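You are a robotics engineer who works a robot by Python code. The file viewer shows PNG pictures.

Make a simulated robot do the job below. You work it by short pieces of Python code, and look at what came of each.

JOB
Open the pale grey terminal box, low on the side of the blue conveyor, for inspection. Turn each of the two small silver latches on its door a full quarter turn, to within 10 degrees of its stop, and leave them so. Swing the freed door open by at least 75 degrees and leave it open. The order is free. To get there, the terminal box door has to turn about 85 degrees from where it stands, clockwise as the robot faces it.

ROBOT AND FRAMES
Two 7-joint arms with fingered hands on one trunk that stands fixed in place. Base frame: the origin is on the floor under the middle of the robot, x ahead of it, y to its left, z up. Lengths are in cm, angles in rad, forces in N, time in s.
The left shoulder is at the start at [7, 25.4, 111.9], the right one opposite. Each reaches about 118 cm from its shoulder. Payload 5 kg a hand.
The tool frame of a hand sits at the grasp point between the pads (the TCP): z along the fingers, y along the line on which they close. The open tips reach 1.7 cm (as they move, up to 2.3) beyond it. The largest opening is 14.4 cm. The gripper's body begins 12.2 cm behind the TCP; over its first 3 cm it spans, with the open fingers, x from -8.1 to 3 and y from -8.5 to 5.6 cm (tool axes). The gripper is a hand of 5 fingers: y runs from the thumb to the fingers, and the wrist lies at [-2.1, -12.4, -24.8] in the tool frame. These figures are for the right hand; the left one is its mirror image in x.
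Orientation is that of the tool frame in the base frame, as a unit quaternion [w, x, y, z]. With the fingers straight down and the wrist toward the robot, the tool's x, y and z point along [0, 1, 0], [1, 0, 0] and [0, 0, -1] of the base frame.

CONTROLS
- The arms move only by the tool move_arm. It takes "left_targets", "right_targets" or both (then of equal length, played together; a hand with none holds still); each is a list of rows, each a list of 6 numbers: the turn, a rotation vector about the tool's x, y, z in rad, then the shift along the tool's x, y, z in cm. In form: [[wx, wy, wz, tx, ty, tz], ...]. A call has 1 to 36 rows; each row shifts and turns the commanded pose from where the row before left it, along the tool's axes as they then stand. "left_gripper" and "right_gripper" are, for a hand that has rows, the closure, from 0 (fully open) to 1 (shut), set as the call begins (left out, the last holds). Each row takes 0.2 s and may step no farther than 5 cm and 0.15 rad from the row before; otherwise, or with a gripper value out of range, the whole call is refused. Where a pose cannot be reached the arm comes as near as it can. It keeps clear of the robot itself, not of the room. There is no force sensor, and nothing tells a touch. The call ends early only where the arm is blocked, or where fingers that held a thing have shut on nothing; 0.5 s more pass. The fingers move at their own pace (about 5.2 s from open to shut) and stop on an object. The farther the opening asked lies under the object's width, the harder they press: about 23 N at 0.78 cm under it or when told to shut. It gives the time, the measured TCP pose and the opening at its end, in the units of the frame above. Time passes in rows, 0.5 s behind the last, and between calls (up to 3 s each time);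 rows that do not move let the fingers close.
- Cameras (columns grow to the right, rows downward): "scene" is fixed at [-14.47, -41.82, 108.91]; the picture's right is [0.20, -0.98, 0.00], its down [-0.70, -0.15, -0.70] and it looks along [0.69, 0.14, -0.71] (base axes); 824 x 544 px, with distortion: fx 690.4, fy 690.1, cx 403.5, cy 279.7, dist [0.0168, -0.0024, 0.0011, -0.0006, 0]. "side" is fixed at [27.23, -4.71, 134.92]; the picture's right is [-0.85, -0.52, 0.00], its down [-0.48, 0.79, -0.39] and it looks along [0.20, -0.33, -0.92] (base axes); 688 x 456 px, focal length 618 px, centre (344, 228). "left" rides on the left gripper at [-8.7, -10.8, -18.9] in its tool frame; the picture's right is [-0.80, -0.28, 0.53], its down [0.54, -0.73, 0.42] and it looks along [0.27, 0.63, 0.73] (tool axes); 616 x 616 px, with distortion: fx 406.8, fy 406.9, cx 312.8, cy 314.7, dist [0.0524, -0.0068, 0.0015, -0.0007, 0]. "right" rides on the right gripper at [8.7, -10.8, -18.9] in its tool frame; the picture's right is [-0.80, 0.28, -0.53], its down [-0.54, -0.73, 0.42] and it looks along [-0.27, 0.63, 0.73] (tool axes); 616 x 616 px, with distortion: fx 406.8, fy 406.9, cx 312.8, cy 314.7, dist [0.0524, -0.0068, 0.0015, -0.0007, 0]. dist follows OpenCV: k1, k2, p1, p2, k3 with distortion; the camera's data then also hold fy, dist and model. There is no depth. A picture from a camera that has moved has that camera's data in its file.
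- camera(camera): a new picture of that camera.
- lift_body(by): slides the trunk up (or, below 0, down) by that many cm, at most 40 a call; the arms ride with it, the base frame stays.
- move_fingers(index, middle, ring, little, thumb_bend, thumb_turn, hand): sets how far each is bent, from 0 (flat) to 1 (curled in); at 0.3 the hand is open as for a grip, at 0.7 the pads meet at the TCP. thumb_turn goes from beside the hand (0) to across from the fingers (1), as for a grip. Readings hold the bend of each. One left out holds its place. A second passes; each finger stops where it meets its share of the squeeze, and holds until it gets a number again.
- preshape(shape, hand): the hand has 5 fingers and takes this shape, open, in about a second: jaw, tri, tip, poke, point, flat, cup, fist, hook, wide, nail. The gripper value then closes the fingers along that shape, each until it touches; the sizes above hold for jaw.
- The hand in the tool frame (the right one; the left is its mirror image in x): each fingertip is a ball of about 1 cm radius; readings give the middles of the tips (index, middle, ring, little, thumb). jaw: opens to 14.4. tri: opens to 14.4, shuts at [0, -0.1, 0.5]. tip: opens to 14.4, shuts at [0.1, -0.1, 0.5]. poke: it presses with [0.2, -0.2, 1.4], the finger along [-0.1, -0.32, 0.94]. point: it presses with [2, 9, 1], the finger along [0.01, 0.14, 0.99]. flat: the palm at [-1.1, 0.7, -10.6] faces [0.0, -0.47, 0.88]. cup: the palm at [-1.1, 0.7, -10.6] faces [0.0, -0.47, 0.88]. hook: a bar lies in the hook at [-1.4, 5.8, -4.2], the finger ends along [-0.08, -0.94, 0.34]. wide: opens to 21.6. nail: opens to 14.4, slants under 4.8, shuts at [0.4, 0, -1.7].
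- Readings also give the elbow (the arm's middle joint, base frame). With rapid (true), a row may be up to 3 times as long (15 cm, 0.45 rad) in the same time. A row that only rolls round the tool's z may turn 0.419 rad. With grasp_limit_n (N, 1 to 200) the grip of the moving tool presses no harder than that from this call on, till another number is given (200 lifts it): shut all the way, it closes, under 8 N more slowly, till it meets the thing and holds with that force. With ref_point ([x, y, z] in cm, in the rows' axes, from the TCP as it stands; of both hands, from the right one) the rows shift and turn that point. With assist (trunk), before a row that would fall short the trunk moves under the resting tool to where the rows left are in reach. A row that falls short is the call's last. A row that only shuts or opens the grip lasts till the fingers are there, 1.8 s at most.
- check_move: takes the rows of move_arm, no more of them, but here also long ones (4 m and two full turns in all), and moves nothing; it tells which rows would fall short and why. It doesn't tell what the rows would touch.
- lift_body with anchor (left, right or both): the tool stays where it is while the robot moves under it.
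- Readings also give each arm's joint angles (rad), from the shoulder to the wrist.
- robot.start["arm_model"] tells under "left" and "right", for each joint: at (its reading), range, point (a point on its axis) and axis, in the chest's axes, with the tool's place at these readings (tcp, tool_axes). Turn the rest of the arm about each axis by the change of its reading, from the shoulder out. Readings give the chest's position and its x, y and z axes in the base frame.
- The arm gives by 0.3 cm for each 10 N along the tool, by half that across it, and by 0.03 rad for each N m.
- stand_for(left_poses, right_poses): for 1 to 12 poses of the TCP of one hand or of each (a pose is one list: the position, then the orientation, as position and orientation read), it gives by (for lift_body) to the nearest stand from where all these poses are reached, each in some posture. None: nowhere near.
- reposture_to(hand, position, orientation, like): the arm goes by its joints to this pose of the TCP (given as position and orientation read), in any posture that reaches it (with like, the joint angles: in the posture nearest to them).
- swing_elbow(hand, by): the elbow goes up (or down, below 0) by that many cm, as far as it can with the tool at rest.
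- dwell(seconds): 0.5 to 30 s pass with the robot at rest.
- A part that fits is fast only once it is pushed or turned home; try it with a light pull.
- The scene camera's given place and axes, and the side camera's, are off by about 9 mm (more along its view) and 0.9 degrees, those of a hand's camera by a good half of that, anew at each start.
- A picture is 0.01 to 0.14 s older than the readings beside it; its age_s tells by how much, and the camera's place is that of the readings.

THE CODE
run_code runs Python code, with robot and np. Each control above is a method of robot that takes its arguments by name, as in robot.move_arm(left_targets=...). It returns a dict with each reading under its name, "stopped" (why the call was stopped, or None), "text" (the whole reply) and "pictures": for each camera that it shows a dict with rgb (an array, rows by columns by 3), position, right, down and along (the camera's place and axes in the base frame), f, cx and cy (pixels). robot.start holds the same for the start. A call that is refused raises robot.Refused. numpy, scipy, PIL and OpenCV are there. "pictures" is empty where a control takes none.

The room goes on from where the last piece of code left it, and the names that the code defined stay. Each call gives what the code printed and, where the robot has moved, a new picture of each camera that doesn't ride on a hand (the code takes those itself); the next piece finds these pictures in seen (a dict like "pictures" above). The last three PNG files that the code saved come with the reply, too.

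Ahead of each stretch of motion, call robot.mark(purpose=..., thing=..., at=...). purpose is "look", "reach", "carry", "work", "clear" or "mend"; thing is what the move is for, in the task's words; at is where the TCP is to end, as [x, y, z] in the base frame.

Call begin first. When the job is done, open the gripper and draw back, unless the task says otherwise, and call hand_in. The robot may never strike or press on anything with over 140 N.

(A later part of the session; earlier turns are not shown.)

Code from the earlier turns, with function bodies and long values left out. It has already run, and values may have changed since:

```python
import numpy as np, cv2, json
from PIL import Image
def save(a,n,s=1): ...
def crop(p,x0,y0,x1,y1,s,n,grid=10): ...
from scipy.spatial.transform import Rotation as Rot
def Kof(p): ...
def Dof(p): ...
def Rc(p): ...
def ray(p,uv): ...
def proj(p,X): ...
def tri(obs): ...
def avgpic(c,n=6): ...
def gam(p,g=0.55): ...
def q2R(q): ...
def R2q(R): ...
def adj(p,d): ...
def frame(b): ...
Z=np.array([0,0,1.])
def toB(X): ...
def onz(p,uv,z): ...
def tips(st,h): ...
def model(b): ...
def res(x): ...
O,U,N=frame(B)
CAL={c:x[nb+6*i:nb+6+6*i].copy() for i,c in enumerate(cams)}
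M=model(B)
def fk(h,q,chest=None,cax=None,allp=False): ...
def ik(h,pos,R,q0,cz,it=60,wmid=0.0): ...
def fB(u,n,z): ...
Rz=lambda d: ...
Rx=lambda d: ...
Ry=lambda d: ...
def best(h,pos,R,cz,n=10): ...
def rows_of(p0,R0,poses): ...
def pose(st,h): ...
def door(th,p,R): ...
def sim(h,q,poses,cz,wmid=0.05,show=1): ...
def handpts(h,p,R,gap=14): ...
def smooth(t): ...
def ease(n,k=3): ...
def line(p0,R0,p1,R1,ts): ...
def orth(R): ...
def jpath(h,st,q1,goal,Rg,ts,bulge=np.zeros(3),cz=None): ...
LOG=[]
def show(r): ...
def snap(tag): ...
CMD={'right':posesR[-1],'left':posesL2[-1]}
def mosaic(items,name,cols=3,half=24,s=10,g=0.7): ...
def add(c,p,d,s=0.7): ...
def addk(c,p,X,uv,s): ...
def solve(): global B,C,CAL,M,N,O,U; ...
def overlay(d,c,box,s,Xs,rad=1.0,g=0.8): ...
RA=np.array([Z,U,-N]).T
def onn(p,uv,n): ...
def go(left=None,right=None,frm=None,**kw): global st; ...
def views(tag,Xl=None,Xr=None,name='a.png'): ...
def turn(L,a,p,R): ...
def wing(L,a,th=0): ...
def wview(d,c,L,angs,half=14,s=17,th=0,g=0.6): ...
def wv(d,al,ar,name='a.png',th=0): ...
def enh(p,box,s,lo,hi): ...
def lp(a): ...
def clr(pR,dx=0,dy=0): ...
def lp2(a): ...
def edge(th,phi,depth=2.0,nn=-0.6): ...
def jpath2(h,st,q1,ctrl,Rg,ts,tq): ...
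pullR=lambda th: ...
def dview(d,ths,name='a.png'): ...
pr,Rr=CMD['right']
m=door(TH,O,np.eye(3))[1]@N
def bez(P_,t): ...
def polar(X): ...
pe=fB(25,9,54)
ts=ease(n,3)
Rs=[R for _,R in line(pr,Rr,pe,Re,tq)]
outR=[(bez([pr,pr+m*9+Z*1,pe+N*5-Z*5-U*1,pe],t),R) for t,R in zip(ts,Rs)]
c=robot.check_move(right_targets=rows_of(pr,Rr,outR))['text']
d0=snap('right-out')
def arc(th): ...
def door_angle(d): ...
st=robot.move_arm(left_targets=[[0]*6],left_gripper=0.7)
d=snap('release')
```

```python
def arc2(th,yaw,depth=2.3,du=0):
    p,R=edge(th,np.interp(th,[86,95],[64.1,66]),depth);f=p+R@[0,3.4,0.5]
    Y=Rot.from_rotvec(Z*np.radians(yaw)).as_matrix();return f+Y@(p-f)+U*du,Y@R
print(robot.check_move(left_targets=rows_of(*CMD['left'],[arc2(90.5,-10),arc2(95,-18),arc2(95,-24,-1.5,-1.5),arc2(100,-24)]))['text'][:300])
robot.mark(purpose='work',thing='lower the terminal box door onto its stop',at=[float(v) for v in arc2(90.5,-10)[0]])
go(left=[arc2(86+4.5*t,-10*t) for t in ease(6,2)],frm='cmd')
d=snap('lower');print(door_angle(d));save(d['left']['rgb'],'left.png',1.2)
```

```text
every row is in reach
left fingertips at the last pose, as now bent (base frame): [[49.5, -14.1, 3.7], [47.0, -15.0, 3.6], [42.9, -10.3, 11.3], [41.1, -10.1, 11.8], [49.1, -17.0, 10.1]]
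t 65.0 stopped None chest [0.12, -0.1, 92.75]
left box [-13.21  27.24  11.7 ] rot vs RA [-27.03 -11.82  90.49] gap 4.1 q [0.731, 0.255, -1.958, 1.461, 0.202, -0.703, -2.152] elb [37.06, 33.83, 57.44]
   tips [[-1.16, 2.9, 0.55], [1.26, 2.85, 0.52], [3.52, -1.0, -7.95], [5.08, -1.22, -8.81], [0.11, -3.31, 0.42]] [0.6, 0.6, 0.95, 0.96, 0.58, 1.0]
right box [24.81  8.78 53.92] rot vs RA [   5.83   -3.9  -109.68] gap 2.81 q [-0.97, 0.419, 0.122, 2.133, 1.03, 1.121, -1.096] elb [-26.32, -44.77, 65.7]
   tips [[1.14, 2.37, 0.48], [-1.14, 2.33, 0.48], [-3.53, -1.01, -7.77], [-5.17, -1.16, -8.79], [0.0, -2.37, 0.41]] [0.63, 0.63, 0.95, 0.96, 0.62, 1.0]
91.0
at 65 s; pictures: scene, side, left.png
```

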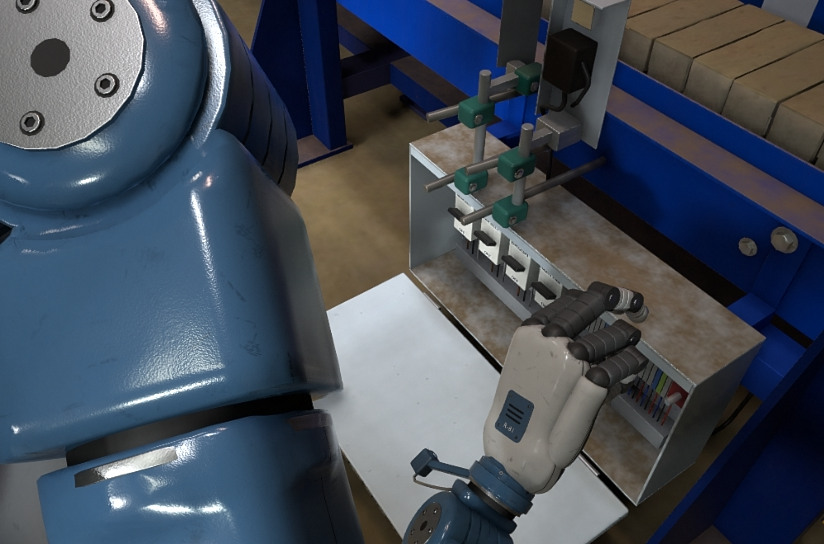

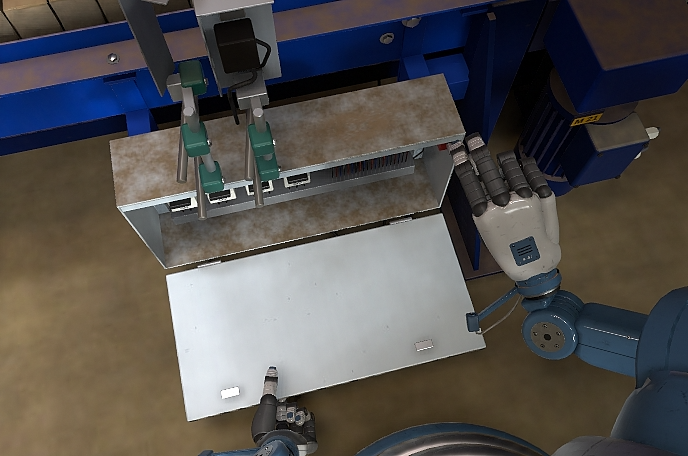

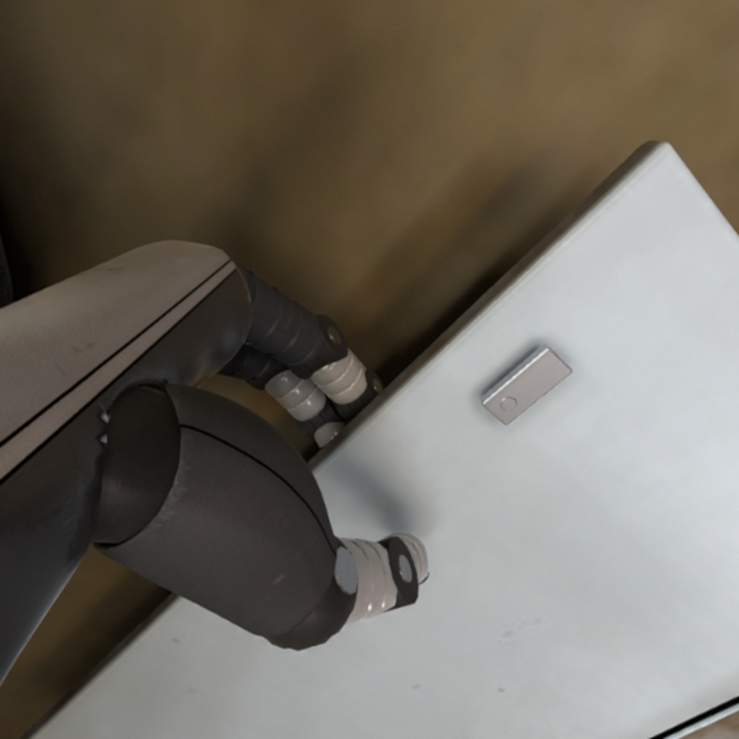

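```python
pl,Rl=CMD['left']
pe2=fB(-24,34,40);Re2=Rot.from_rotvec(Z*np.radians(-24)).as_matrix()@edge(90,60)[1]
n=20;ts=ease(n,6)
Rs=[R for _,R in line(pl,Rl,pe2,Re2,np.clip(np.arange(1,n+1)/10,0,1))]
outL=[(bez([pl,pl+N*11-Z*2.5-U*1,fB(-21,35,20),pe2],t),R) for t,R in zip(ts,Rs)]
for i,(p,R) in enumerate(outL):
    H=handpts('left',p,R,min(14,4.1+0.55*max(0,i-1)));print(toB(p),toB(H[0]),toB(H[1]),toB(H[4]),np.linalg.norm(H[[5,6,9],:2],axis=1),H[9,2].round(1))
c=robot.check_move(left_targets=rows_of(pl,Rl,outL))['text'];print(c[:200])
```

```text
[-12.86  28.02  11.88] [-13.92  28.68   8.92] [-11.45  29.09   8.87] [-12.55  26.47  14.51] [43.22 37.67 36.7 ] 33.7
[-12.94  28.66  11.76] [-14.02  29.32   8.8 ] [-11.56  29.78   8.76] [-12.58  27.09  14.37] [42.98 37.21 36.69] 33.8
[-13.08  29.55  11.64] [-14.21  30.33   8.45] [-11.77  30.85   8.39] [-12.64  27.85  14.49] [42.6  36.59 36.56] 33.8
[-13.32  30.61  11.59] [-14.51  31.51   8.16] [-12.08  32.1    8.11] [-12.8   28.79  14.67] [42.17 35.9  36.4 ] 33.9
[-13.69  31.77  11.71] [-14.95  32.79   8.05] [-12.53  33.43   7.99] [-13.08  29.81  15.01] [41.79 35.26 36.31] 34.1
[-14.22  32.91  12.11] [-15.56  34.05   8.21] [-13.16  34.75   8.16] [-13.51  30.81  15.63] [41.57 34.79 36.39] 34.7
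[-14.96  33.92  12.92] [-16.38  35.19   8.8 ] [-14.    35.95   8.74] [-14.14  31.69  16.67] [41.63 34.6  36.74] 35.6
[-15.79  34.64  14.11] [-17.3   36.03   9.75] [-14.94  36.85   9.7 ] [-14.87  32.28  18.07] [41.99 34.77 37.39] 37.0
[-16.7   35.1   15.65] [-18.31  36.62  11.07] [-15.97  37.5   11.02] [-15.66  32.6   19.83] [42.62 35.23 38.29] 38.6
[-17.66  35.34  17.54] [-19.38  36.98  12.74] [-17.06  37.92  12.69] [-16.49  32.71  21.94] [43.46 35.93 39.36] 40.7
[-18.66  35.4   19.78] [-20.43  37.16  14.74] [-18.11  38.1   14.69] [-17.43  32.64  24.41] [44.2  36.62 40.16] 42.9
[-19.66  35.31  22.35] [-21.49  37.2   17.08] [-19.17  38.13  17.03] [-18.38  32.42  27.23] [45.04 37.42 41.05] 45.5
[-20.65  35.11  25.26] [-22.53  37.12  19.75] [-20.21  38.06  19.7 ] [-19.31  32.1   30.37] [45.94 38.3  41.99] 48.4
[-21.6   34.84  28.48] [-23.54  36.98  22.73] [-21.22  37.92  22.68] [-20.2   31.7   33.83] [46.86 39.19 42.94] 51.6
[-22.37  34.59  31.49] [-24.36  36.85  25.51] [-22.04  37.79  25.46] [-20.91  31.32  37.08] [47.63 39.95 43.73] 54.6
[-22.96  34.37  34.18] [-25.01  36.76  27.95] [-22.69  37.7   27.9 ] [-21.45  30.98  40.  ] [48.23 40.54 44.35] 57.3
[-23.4   34.21  36.43] [-25.51  36.73  29.97] [-23.19  37.66  29.92] [-21.84  30.7   42.5 ] [48.68 40.99 44.81] 59.6
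[-23.71  34.1   38.19] [-25.87  36.74  31.49] [-23.56  37.68  31.44] [-22.09  30.46  44.49] [49.   41.3  45.13] 61.3
[-23.91  34.03  39.39] [-26.12  36.8   32.45] [-23.8   37.74  32.4 ] [-22.23  30.27  45.93] [49.19 41.49 45.33] 62.5
[-24.  34.  40.] [-26.27  36.89  32.82] [-23.95  37.83  32.77] [-22.27  30.11  46.78] [49.29 41.58 45.43] 63.1
every row is in reach
left fingertips at the last pose, as now bent (base frame): [[52.6, -1.2, 37.1], [50.3, -2.1, 37.1], [46.3, 2.2, 44.6], [44.5, 2.2, 45.2], [52.4, -4.4, 42.5]]
at 65 s; pictures: scene, side
```

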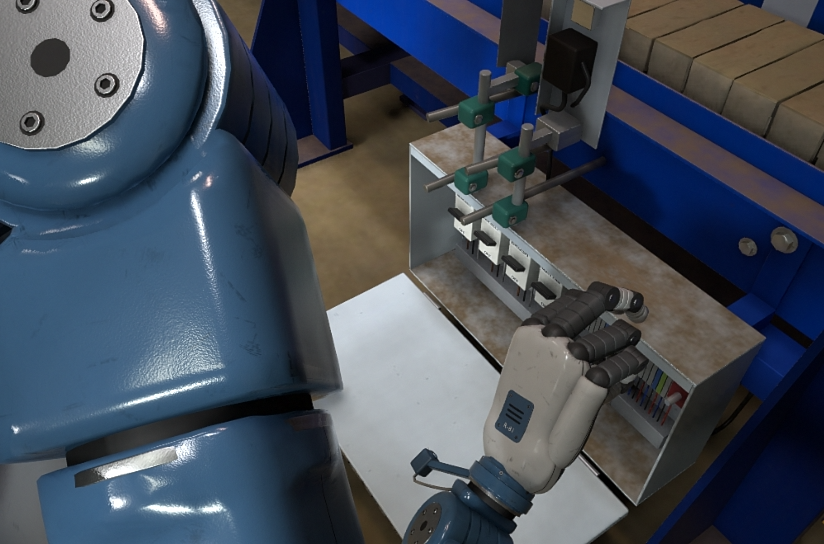

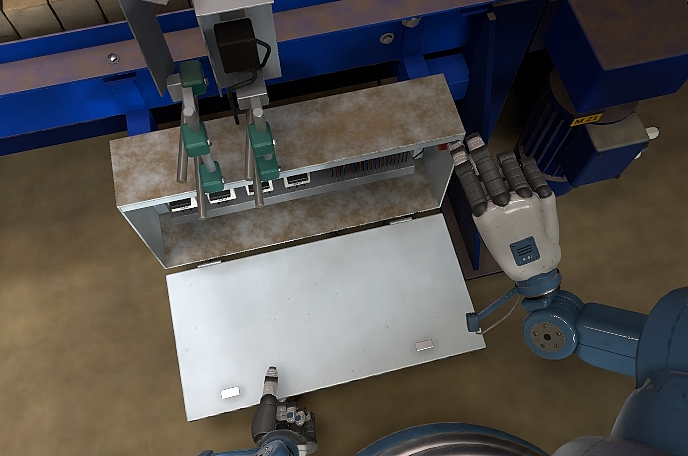

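```python
pe2=fB(-25,32,40)
outL=[(bez([pl,pl+N*9.5-Z*2.5-U*2.5,fB(-23,33.5,20),pe2],t),R) for t,R in zip(ts,Rs)]
pr,Rr=CMD['right'];outR=line(pr,Rr,pr+Z*7+N*1,Rr,ts)
c=robot.check_move(left_targets=rows_of(pl,Rl,outL),right_targets=rows_of(pr,Rr,outR))['text'];print(c[:200])
assert c.startswith('every')
robot.mark(purpose='clear',thing='terminal box door',at=[float(v) for v in pe2])
go(left=outL,right=outR,frm='cmd',left_gripper=0,right_gripper=0)
d=snap('end');d['side']=avgpic('side',4);print('door',door_angle(d))
Image.fromarray(np.hstack([crop(d['side'],195,365,265,435,10,None),crop(d['side'],390,315,460,385,10,None)])).save('a.png')
save(d['left']['rgb'],'left.png',1.5)
```

```text
every row is in reach
left fingertips at the last pose, as now bent (base frame): [[54.7, -1.9, 37.1], [52.4, -2.8, 37.1], [48.4, 1.5, 44.6], [46.6, 1.5, 45.2], [54.5, -5.1, 42.5]]
right fingertips at
t 69.4 stopped None chest [0.16, -0.16, 92.7]
left box [-25.14  31.88  39.9 ] rot vs RA [-42.18  -4.46  92.81] gap 13.65 q [1.429, 0.564, -2.157, 2.091, 0.812, -0.737, -2.491] elb [47.47, 48.0, 84.92]
   tips [[-1.24, 8.26, 0.49], [1.16, 8.26, 0.52], [3.52, -1.0, -7.95], [5.08, -1.22, -8.81], [-0.08, -8.32, 0.25]] [0.3, 0.3, 0.95, 0.96, 0.34, 0.97]
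right box [24.8   9.96 61.07] rot vs RA [   5.7    -4.03 -109.69] gap 14.2 q [-1.065, 0.41, 0.197, 2.313, 1.093, 1.052, -1.175] elb [-28.42, -44.46, 68.75]
   tips [[1.22, 8.06, 0.56], [-1.13, 8.18, 0.43], [-3.53, -1.01, -7.77], [-5.17, -1.16, -8.79], [0.02, -8.32, 0.31]] [0.31, 0.3, 0.95, 0.96, 0.31, 0.97]
door 91.0
at 71 s; pictures: scene, side, a.png, left.png
```

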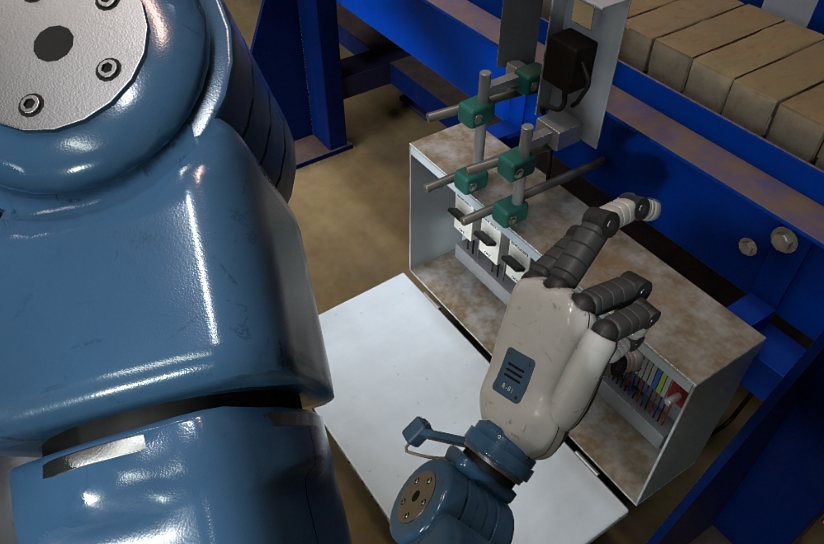

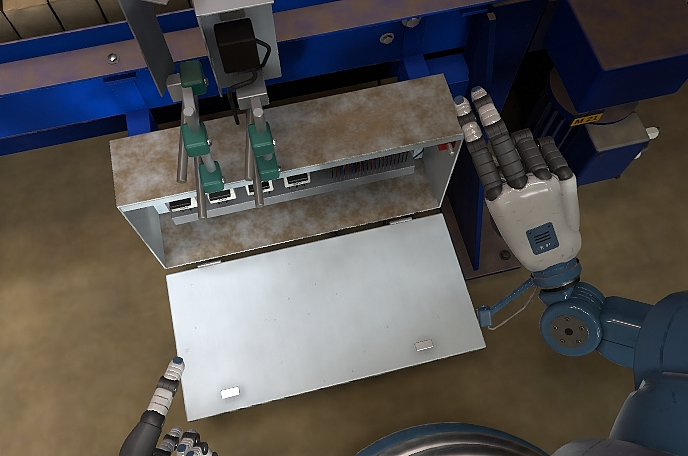

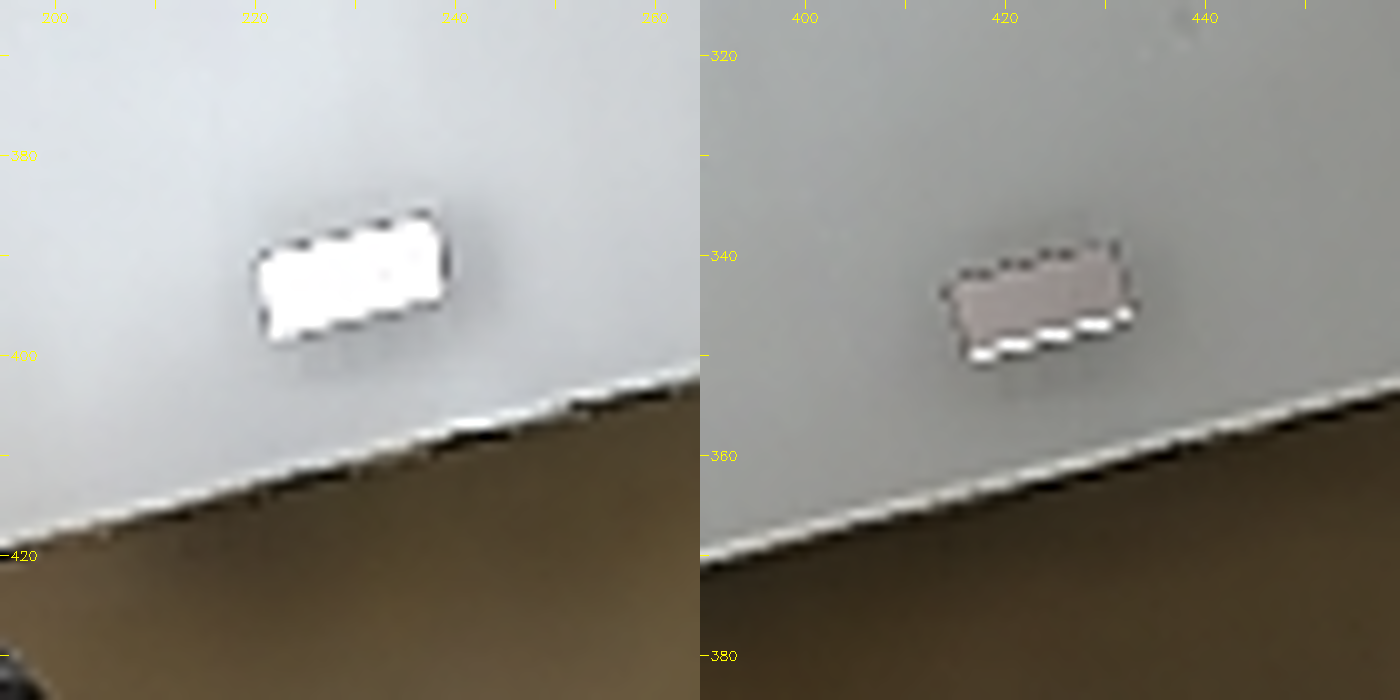

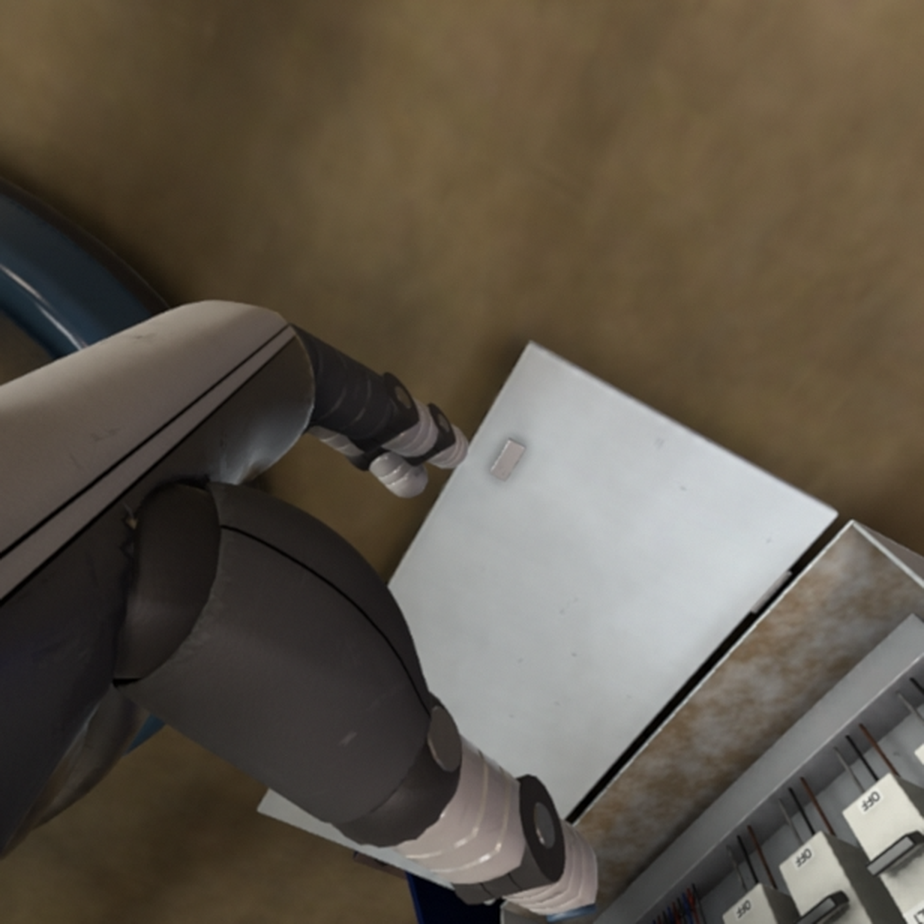

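Request:
hand_in()

```text
Handed in.
```

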